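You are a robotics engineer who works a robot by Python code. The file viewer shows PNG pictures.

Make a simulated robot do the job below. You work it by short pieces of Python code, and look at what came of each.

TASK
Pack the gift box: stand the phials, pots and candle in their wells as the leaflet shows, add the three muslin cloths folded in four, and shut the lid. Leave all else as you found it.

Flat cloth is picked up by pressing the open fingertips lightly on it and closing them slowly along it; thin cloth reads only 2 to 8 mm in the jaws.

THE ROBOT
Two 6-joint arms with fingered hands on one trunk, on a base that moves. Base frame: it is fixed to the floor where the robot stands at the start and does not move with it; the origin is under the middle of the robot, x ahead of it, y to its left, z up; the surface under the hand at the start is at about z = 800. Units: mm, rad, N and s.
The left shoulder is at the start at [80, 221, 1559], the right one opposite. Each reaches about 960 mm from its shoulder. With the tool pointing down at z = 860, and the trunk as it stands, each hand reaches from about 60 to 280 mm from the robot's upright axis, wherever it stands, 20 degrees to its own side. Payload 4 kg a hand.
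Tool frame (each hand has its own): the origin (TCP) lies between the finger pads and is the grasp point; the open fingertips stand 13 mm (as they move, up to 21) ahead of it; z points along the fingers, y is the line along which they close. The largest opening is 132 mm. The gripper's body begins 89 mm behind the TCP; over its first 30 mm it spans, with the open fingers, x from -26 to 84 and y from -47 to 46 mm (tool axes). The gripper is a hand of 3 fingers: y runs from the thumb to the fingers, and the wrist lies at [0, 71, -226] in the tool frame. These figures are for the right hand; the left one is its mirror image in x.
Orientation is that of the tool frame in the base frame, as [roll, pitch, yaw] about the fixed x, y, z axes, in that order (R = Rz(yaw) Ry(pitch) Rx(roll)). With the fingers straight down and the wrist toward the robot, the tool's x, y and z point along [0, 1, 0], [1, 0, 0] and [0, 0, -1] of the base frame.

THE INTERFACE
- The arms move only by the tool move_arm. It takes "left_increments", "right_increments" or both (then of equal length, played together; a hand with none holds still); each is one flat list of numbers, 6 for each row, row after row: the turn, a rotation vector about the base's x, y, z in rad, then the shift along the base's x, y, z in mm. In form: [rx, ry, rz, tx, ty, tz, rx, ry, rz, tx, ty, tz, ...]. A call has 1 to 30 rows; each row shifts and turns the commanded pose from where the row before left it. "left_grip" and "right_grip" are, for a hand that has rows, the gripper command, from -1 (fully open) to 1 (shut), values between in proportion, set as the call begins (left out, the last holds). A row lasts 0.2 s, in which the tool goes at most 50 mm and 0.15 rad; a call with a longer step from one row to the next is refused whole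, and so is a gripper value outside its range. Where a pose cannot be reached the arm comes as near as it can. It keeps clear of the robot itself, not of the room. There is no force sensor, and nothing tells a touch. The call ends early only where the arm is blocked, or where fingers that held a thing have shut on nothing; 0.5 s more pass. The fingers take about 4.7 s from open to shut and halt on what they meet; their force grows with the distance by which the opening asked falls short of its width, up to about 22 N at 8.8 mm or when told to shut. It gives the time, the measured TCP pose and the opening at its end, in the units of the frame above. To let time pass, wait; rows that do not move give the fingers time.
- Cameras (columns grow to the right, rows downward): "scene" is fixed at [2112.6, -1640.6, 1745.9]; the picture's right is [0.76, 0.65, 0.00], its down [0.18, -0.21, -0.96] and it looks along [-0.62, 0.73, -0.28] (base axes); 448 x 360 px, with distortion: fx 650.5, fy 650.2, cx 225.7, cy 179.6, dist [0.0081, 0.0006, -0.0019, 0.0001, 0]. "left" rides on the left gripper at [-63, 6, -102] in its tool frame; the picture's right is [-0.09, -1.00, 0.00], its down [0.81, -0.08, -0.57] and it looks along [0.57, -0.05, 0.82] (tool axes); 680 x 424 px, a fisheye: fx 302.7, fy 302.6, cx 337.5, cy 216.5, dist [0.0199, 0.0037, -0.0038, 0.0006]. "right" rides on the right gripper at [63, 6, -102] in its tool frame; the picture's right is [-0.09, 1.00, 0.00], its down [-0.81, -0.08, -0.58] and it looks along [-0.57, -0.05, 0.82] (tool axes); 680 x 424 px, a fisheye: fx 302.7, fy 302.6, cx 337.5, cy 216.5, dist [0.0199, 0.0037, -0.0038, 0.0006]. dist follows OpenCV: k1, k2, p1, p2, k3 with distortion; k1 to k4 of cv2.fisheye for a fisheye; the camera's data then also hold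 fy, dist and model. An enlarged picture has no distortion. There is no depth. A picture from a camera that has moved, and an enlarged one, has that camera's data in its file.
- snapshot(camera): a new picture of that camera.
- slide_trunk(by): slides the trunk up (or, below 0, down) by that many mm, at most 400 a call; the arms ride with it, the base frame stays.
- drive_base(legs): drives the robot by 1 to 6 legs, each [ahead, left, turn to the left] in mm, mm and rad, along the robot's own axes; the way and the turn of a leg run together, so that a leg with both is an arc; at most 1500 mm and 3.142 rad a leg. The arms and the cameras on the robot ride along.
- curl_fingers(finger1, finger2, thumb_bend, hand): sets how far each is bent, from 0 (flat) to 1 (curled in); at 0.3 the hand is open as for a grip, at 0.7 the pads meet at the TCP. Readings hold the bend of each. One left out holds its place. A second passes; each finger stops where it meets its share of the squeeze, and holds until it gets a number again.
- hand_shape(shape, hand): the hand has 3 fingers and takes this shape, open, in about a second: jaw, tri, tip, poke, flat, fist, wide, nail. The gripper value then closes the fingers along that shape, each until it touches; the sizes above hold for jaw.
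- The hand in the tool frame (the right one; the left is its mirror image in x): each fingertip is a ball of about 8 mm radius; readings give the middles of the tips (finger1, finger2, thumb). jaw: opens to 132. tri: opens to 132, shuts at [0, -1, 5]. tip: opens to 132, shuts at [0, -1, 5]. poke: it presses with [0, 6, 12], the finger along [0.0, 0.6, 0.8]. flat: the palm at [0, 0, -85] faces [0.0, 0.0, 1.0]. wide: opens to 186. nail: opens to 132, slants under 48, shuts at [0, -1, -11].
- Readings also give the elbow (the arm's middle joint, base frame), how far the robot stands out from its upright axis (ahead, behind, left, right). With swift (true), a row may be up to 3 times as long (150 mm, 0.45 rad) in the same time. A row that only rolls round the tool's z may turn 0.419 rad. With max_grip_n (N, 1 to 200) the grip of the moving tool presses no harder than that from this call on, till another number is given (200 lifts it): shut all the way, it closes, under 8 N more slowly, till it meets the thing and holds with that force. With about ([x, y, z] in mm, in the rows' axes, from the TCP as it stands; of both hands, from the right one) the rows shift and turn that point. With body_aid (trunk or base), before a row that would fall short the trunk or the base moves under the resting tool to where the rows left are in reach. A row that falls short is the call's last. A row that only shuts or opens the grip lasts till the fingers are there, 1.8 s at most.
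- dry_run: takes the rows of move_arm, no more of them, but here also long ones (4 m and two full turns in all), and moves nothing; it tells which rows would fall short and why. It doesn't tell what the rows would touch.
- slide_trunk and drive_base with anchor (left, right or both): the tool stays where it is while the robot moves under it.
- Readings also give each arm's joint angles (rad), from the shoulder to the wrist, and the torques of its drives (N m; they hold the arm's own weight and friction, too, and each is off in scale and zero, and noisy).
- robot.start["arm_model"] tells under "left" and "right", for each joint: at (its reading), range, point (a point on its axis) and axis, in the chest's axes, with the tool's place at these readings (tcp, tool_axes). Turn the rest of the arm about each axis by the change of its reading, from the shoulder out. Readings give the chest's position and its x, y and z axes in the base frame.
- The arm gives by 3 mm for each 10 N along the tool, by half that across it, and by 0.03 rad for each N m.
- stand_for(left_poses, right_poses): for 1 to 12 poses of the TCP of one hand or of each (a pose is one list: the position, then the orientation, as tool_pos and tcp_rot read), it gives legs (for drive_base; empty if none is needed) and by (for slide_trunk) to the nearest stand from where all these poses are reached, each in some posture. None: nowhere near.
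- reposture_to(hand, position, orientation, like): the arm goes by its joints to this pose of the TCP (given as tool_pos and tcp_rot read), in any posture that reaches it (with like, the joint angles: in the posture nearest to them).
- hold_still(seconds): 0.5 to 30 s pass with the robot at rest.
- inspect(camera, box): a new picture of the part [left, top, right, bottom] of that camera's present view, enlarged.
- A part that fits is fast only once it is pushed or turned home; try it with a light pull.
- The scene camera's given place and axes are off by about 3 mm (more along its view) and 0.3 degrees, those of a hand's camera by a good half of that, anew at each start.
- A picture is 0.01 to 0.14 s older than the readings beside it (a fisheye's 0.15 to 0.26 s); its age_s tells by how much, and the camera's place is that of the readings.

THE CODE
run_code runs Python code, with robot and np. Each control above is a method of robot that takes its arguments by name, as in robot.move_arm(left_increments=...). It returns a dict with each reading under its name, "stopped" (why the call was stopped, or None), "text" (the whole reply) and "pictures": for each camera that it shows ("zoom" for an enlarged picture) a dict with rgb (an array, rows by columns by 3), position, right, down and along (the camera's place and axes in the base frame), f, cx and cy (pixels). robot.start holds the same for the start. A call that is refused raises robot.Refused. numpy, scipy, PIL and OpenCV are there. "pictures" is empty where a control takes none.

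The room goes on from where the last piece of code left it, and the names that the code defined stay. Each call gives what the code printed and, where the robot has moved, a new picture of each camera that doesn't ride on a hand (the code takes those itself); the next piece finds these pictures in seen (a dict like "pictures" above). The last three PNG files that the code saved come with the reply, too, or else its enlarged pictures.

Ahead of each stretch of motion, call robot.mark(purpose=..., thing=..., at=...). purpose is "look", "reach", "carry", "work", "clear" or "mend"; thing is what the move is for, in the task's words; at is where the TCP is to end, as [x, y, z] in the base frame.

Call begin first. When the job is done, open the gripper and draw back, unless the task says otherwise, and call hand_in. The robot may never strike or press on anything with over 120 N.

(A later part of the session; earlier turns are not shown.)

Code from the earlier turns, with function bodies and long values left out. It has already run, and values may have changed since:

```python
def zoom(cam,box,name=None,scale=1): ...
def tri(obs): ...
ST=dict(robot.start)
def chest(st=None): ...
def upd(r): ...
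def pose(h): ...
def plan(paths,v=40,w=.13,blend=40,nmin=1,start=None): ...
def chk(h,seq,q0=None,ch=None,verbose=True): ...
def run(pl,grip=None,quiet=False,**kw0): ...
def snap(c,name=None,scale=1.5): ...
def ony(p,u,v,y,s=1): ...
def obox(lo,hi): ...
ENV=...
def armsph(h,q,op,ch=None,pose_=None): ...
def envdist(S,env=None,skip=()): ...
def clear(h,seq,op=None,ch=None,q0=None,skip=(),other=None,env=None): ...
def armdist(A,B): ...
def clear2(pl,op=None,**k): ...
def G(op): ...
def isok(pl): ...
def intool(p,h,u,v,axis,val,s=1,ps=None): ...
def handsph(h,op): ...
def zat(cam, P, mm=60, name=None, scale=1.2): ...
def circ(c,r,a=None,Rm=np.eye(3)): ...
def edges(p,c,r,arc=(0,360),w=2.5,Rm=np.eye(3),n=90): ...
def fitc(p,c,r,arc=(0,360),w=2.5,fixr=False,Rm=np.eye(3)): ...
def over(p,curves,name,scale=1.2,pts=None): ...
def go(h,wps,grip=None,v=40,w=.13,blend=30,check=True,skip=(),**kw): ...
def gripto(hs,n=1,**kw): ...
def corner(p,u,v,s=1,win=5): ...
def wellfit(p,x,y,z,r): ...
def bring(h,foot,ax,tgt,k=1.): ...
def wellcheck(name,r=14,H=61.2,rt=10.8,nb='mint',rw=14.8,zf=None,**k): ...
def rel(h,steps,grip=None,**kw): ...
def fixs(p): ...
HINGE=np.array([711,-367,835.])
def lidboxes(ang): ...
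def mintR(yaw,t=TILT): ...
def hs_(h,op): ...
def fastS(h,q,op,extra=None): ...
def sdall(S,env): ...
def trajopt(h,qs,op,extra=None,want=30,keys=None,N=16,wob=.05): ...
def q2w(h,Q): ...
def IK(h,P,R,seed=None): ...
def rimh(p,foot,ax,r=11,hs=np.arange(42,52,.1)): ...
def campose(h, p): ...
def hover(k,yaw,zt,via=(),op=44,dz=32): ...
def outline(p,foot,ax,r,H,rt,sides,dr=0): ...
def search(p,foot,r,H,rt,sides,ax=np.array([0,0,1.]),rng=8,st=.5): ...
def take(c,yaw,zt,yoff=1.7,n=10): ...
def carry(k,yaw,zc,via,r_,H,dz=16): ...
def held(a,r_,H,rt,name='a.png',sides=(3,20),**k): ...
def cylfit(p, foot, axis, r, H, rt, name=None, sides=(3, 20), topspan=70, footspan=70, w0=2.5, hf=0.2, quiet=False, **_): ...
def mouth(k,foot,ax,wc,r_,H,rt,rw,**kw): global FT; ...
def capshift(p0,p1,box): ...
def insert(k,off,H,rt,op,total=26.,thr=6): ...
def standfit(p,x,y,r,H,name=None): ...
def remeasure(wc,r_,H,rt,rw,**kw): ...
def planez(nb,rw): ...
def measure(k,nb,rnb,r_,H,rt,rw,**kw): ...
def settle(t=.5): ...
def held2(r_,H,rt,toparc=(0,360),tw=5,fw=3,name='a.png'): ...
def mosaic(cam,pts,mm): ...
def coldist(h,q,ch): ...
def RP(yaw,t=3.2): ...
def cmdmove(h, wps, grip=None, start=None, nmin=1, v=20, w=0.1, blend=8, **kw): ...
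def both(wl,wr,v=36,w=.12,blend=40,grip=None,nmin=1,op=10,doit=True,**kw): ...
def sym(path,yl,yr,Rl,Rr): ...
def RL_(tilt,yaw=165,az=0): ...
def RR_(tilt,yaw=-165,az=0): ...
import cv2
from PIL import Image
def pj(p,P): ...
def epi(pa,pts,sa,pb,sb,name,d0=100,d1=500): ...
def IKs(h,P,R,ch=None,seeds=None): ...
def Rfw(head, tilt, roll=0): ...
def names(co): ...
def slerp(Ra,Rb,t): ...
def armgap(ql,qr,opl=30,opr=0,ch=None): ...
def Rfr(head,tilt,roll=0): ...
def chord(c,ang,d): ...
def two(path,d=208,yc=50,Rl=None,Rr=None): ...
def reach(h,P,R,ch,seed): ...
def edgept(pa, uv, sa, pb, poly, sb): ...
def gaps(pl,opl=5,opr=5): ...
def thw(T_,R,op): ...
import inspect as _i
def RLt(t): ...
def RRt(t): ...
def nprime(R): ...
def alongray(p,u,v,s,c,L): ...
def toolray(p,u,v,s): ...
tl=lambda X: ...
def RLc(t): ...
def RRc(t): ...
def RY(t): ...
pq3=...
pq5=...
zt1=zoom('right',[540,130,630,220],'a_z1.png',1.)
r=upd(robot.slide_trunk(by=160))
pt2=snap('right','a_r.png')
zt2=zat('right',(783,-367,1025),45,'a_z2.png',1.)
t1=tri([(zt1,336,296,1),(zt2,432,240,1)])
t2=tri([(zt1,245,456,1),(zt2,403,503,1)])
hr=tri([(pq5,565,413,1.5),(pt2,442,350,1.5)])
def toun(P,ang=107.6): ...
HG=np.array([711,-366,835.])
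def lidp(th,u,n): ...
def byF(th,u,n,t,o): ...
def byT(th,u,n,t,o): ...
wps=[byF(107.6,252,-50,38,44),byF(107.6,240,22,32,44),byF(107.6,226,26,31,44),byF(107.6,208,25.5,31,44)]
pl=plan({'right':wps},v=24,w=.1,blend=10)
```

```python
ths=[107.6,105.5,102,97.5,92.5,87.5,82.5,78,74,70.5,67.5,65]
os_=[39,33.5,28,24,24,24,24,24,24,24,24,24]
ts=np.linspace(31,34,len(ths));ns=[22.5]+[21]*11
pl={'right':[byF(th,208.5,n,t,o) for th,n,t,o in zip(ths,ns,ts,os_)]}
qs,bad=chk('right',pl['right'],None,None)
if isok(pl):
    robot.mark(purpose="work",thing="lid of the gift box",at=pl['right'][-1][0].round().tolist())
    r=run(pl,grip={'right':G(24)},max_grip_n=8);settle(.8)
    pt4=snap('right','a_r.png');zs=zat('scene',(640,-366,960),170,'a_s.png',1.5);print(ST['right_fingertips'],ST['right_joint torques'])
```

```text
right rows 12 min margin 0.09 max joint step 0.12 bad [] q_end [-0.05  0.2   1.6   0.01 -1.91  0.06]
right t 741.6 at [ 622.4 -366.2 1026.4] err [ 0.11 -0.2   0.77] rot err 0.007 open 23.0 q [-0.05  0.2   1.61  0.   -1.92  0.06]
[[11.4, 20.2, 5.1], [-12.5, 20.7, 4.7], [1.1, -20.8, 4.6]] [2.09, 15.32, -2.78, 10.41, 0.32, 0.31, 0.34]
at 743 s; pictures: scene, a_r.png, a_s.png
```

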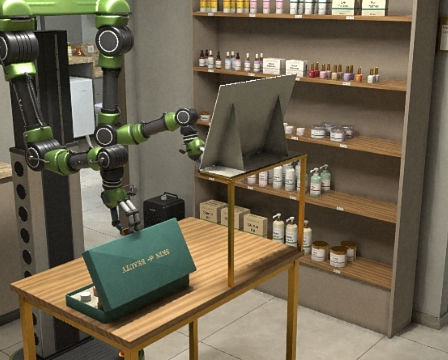

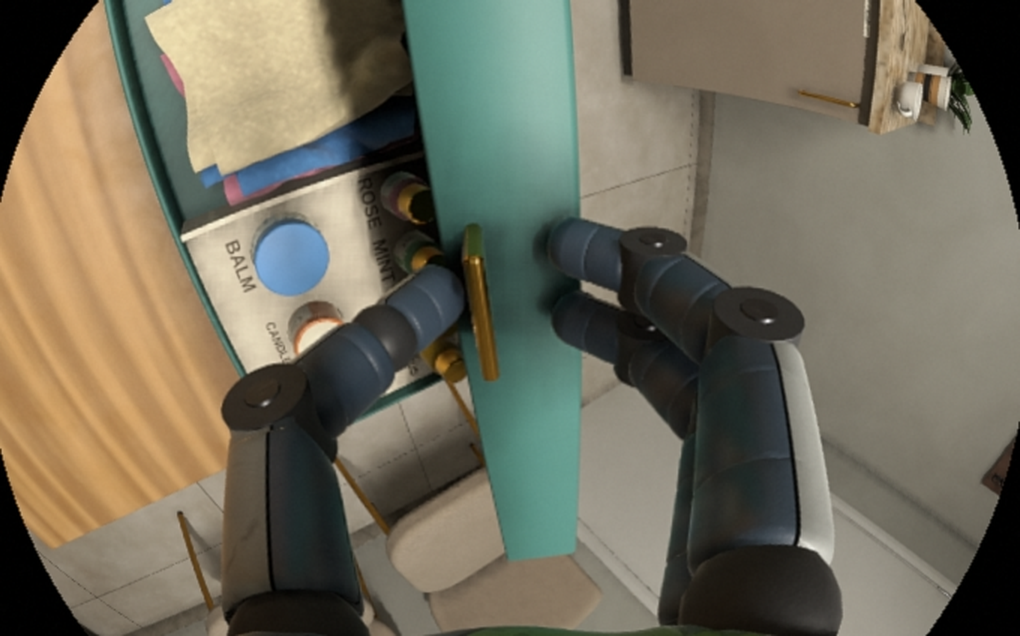

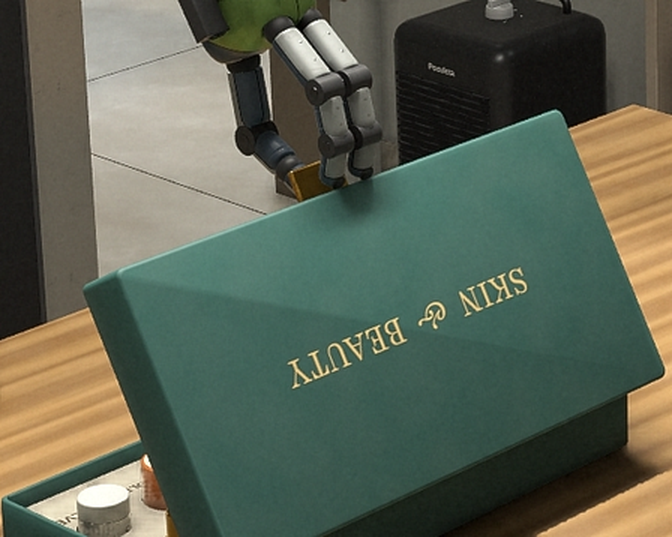

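```python
Pr,Rr=pose('right');Tw=Pr+Rr@np.array(ST['right_fingertips'][2]);d=Tw-HG;rad=np.hypot(d[0],d[2]);th0=np.degrees(np.arctan2(d[2],-d[0]))+.4;print(Tw,rad,th0)
ths=[th0-2,th0-5.5,th0-9.5,th0-14,th0-19,36,31,26,21.5,17,13,10,7.5,6]
os_=[28.5,34,39.5,45,48]+[48]*9
ts=[35,36,37,38.5,40,42,44,46,48,50,51.5,52.5,53.3,53.8]
us=[rad+(207-rad)*min(1,(i+1)/4) for i in range(14)]
pl={'right':[byT(th,u,-1.5,t,o) for th,u,t,o in zip(ths,us,ts,os_)]}
E2={k:v for k,v in ENV.items() if not(k.startswith('lid') or k=='tab')}
clear('right',pl['right'],48,env=E2)
fin=byT(0,207,-8,55,48);print(fin[0],envdist(armsph('right',ST['right_joint angles'],48,None,fin),E2)['table'])
if isok(pl):
    robot.mark(purpose="work",thing="lid of the gift box",at=fin[0].round().tolist())
    r=run(pl,grip={'right':G(48)});settle(.6)
    pt5=snap('right','a_r.png');zs=zat('scene',(610,-366,850),200,'a_s.png',1.6);print(ST['right_fingertips'])
```

```text
[ 607.45 -364.99 1010.72] 203.96173919368607 59.89028329146649
right rows 14 min margin 0.12 max joint step 0.09 bad [] q_end [-0.09 -0.21  1.53 -0.03 -1.08  0.1 ]
   clearance [('box f', (14.0, 'row13', 's20')), ('insert', (20.7, 'row13', 's20')), ('table', (47.1, 'row13', 's20')), ('balm_in', (47.2, 'row13', 's10'))]
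[ 519.48 -366.    856.08] (19.0, 20)
right t 746.0 at [ 521.1 -366.1  884.2] err [ 0.04 -0.1   0.3 ] rot err 0.007 open 47.9 q [-0.09 -0.21  1.54 -0.02 -1.09  0.11]
[[12.1, 32.4, 5.3], [-12.2, 31.6, 4.6], [0.5, -32.8, 4.7]]
at 747 s; pictures: scene, a_r.png, a_s.png
```

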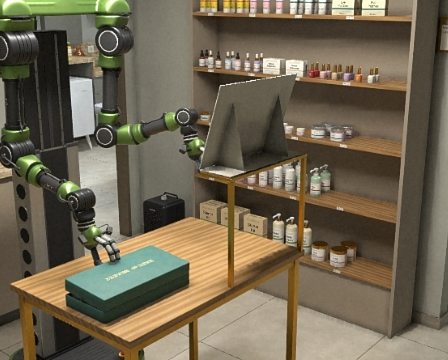

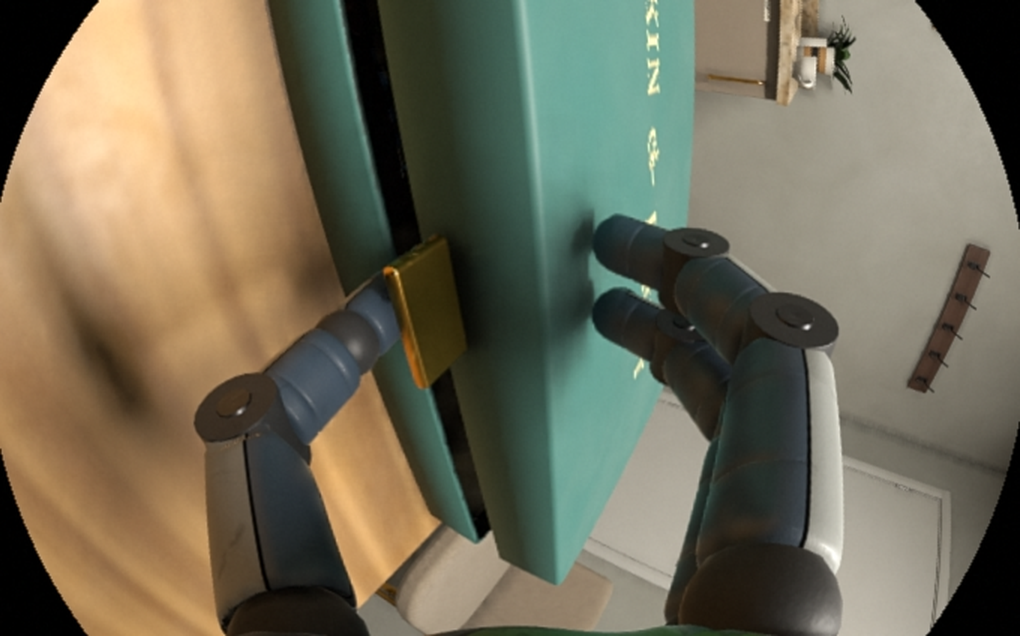

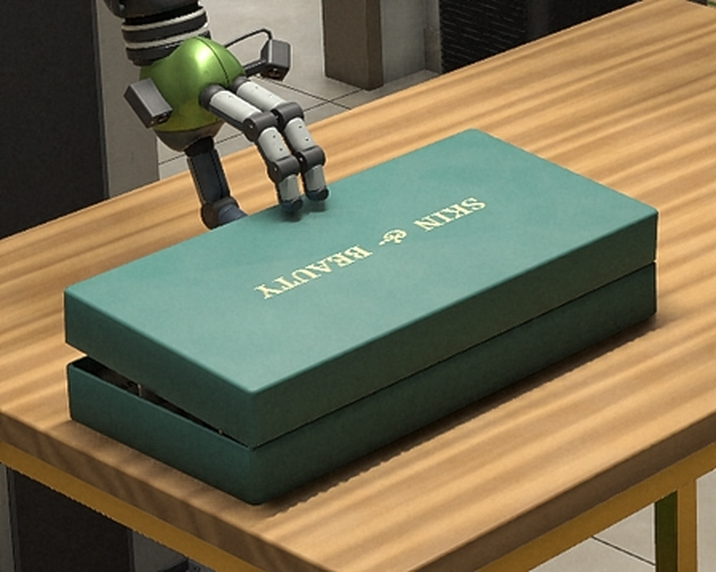

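```python
pl={'right':[byT(4.2,207,-1.5,54.3,48),byT(2.5,207,-1.5,54.7,48),byT(1.1,207,-1.5,55,48),byT(0,207,-1.5,55,48),byT(0,207,-4,55,48),byT(0,207,-6,55,48)]}
robot.mark(purpose="work",thing="lid of the gift box",at=pl['right'][-1][0].round().tolist())
r=run(pl);settle(.6)
Pr,Rr=pose('right');print([ (Pr+Rr@np.array(t)).round(1) for t in ST['right_fingertips']],ST['right_joint torques'])
pt6=snap('right','a_r.png');zs=zat('scene',(610,-366,850),200,'a_s.png',1.6)
```

```text
right t 748.3 at [ 519.2 -365.7  861.7] err [-0.28  0.3   3.62] rot err 0.019 open 51.5 q [-0.08 -0.21  1.44 -0.02 -0.96  0.1 ]
[array([ 542.9, -353.6,  887.9]), array([ 542.7, -377.6,  888. ]), array([ 504.7, -365.9,  833. ])] [2.26, 1.51, -2.83, 3.45, 0.43, -1.4, 0.33]
at 749 s; pictures: scene, a_r.png, a_s.png
```

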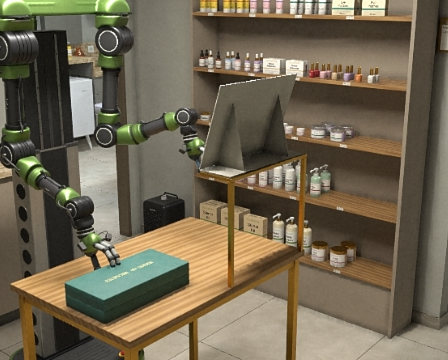

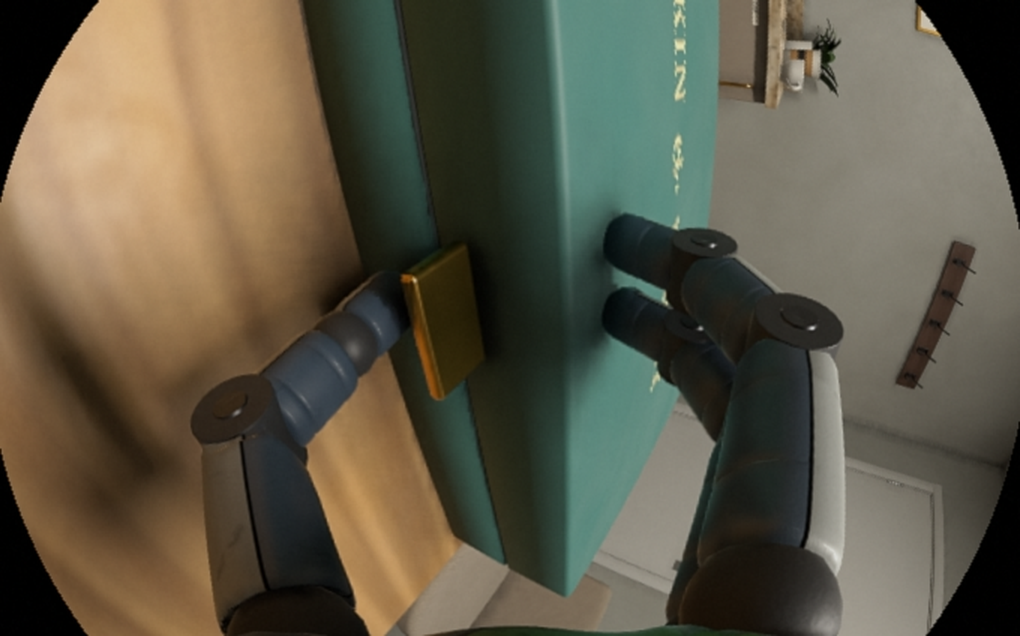

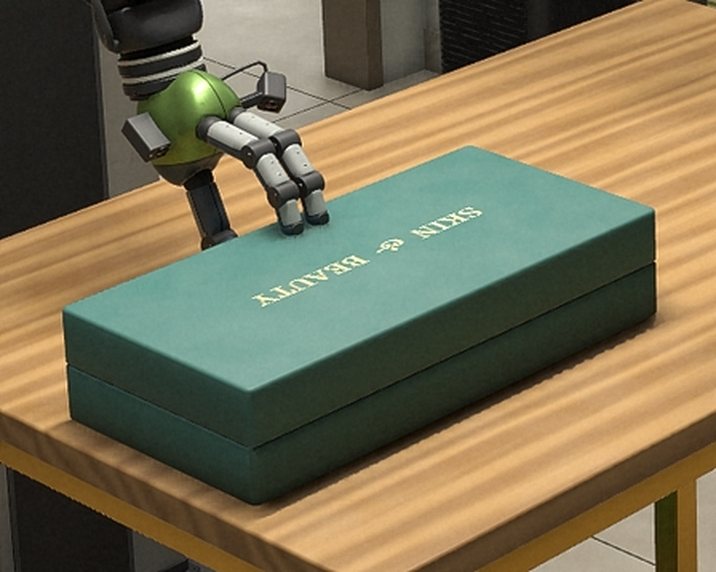

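```python
Pc,Rc=byT(0,207,-6,55,48)
robot.mark(purpose="clear",thing="lid of the gift box",at=[400,-190,965])
cmdmove('right',[(Pc+[0,0,3.5],Rc)],grip=G(70),start=(Pc,Rc),nmin=4,max_grip_n=200)
Pr,Rr=pose('right');print([(Pr+Rr@np.array(t)).round(1) for t in ST['right_fingertips']])
wps=[(Pr+[-38,0,2],Rr),(np.array([440,-320,915.]),Rr),(np.array([400,-190,965.]),Rr)]
pl=plan({'right':wps},v=26,w=.1,blend=14);clear('right',pl['right'],70,env=E2)
pl['left']=[pose('left')]*len(pl['right'])
if isok(pl):
    k=4
    run({'right':pl['right'][:k]},quiet=True)
    run({h:pl[h][k:] for h in pl},grip={'right':-1,'left':-1});settle(1.5)
    pf=snap('right','a_r.png');zf=zat('right',(600,-230,835),150,'a_z1.png',1.4);zs=zat('scene',(610,-366,850),200,'a_s.png',1.6)
    print(ST['left_opening'],ST['right_opening'])
```

```text
right t 750.5 at [519.7, -366.1, 861.2] err [ 0.22 -0.1  -0.38] open 69.3 None
[array([ 548.4, -353.8,  893.6]), array([ 549.1, -377.7,  893.5]), array([ 498. , -366.5,  822.4])]
right rows 12 min margin 0.64 max joint step 0.11 bad [] q_end [-0.91 -0.33  1.86 -0.21 -1.37  0.93]
   clearance [('table', (15.7, 'row0', 's20')), ('box f', (21.6, 'row0', 's20')), ('insert', (21.6, 'row0', 's20')), ('balm_in', (39.4, 'row0', 's10'))]
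right t 753.9 at [ 399.  -189.7  964.7] err [-1.   0.3 -0.3] rot err 0.002 open 131.7 q [-0.92 -0.34  1.87 -0.21 -1.37  0.95]
left t 753.9 at [ 510.6  158.7 1097.3] err [-0.3  0.2 -0.1] rot err 0.000 open 131.7 q [ 0.43 -0.21  2.15  0.16 -1.7  -0.46]
131.7 131.7
at 755 s; pictures: scene, a_r.png, a_z1.png, a_s.png
```

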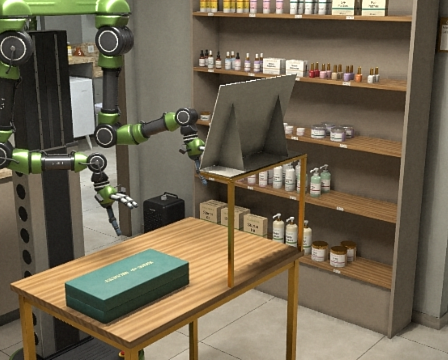

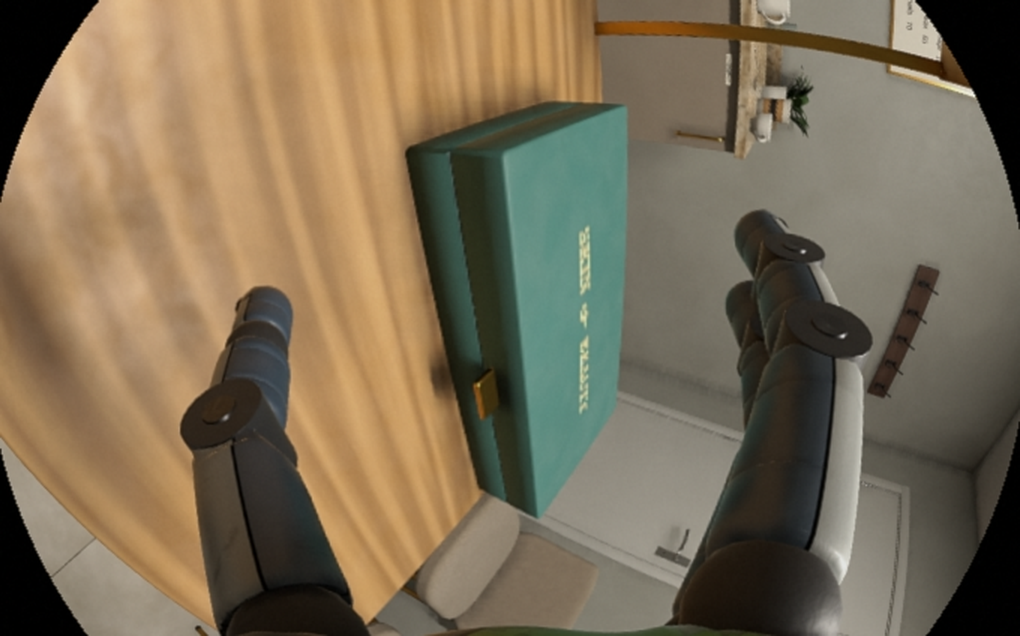

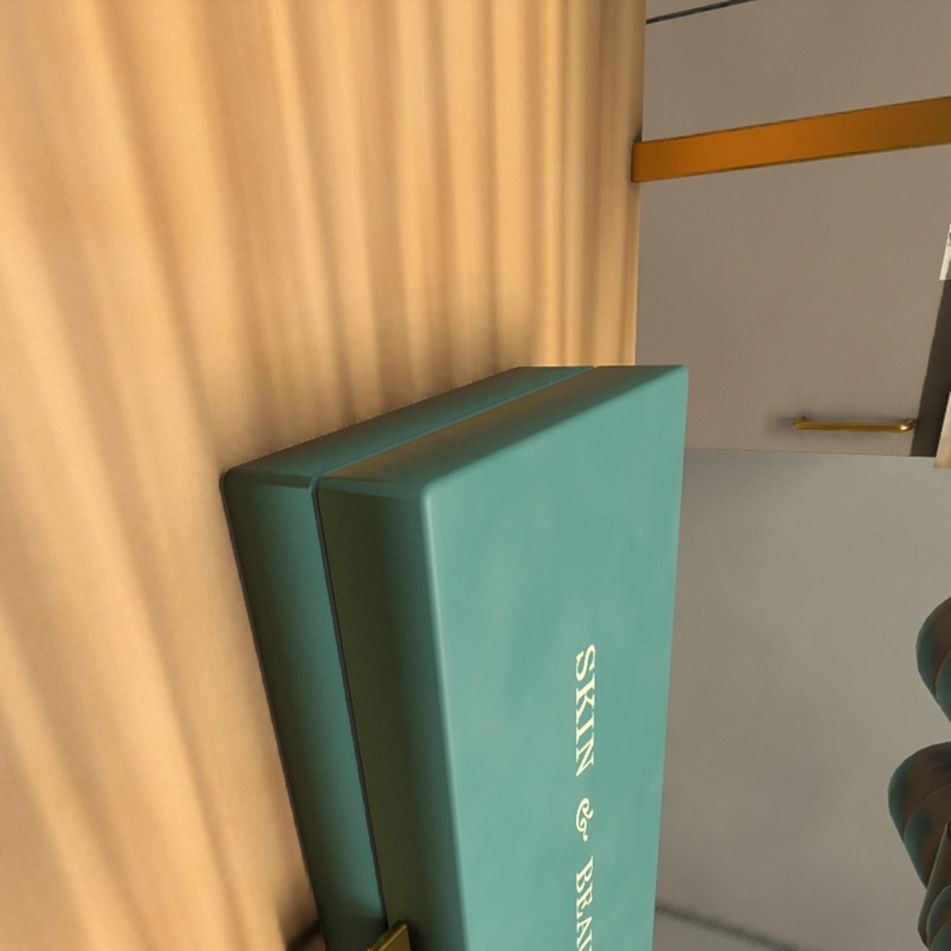

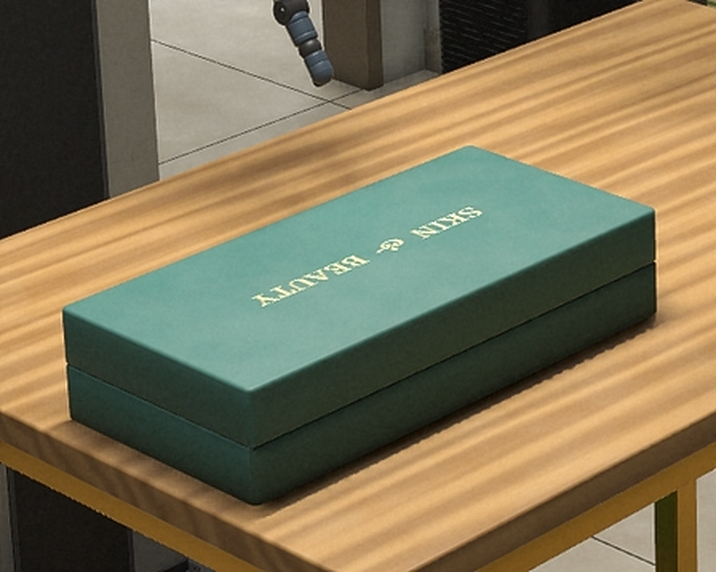

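```python
s0=robot.start['pictures']['scene']['rgb'];s1=snap('scene')['rgb']
Image.fromarray(cv2.resize(np.hstack([s0,s1]),None,fx=1.8,fy=1.8,interpolation=cv2.INTER_CUBIC)).save('a_cmp.png')
```

```text
at 755 s; pictures: a_cmp.png
```

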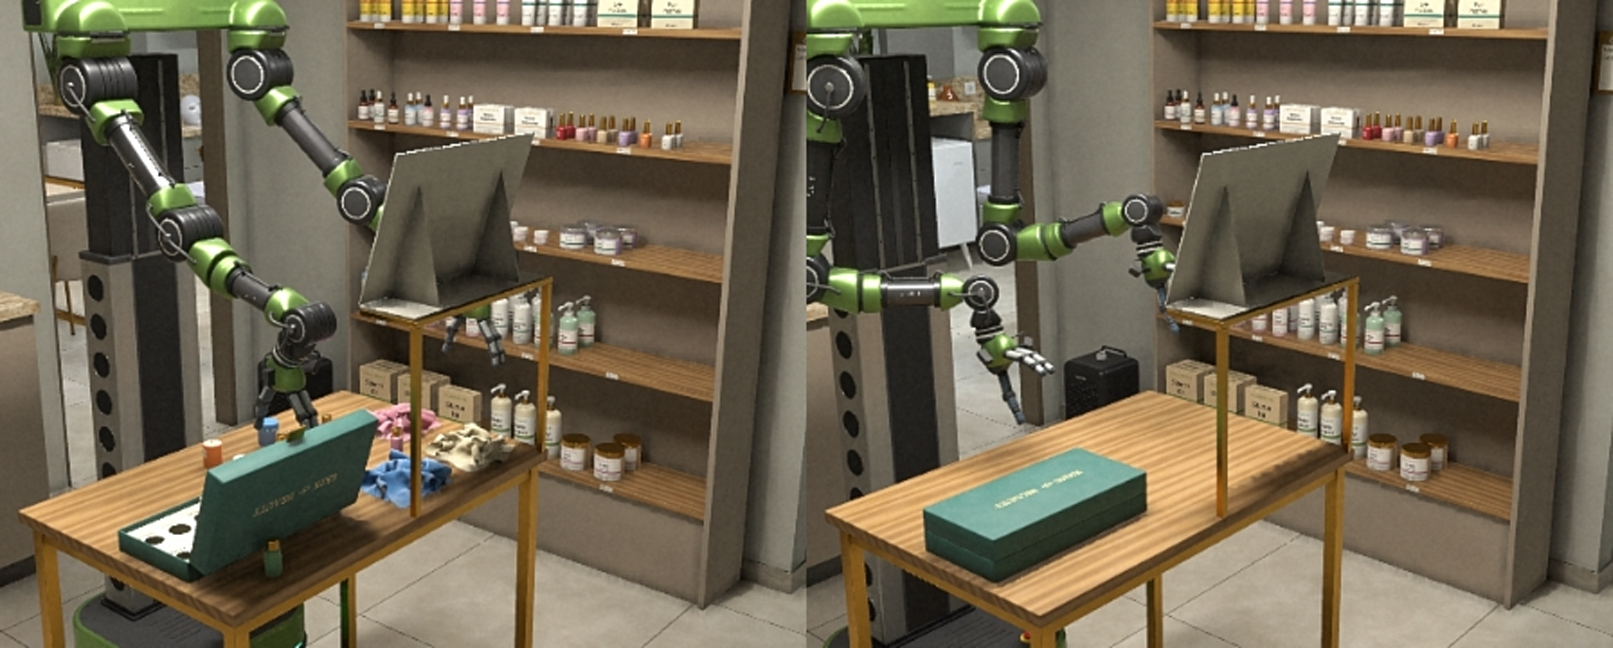

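Request:
hand_in()

```text
Handed in.
```

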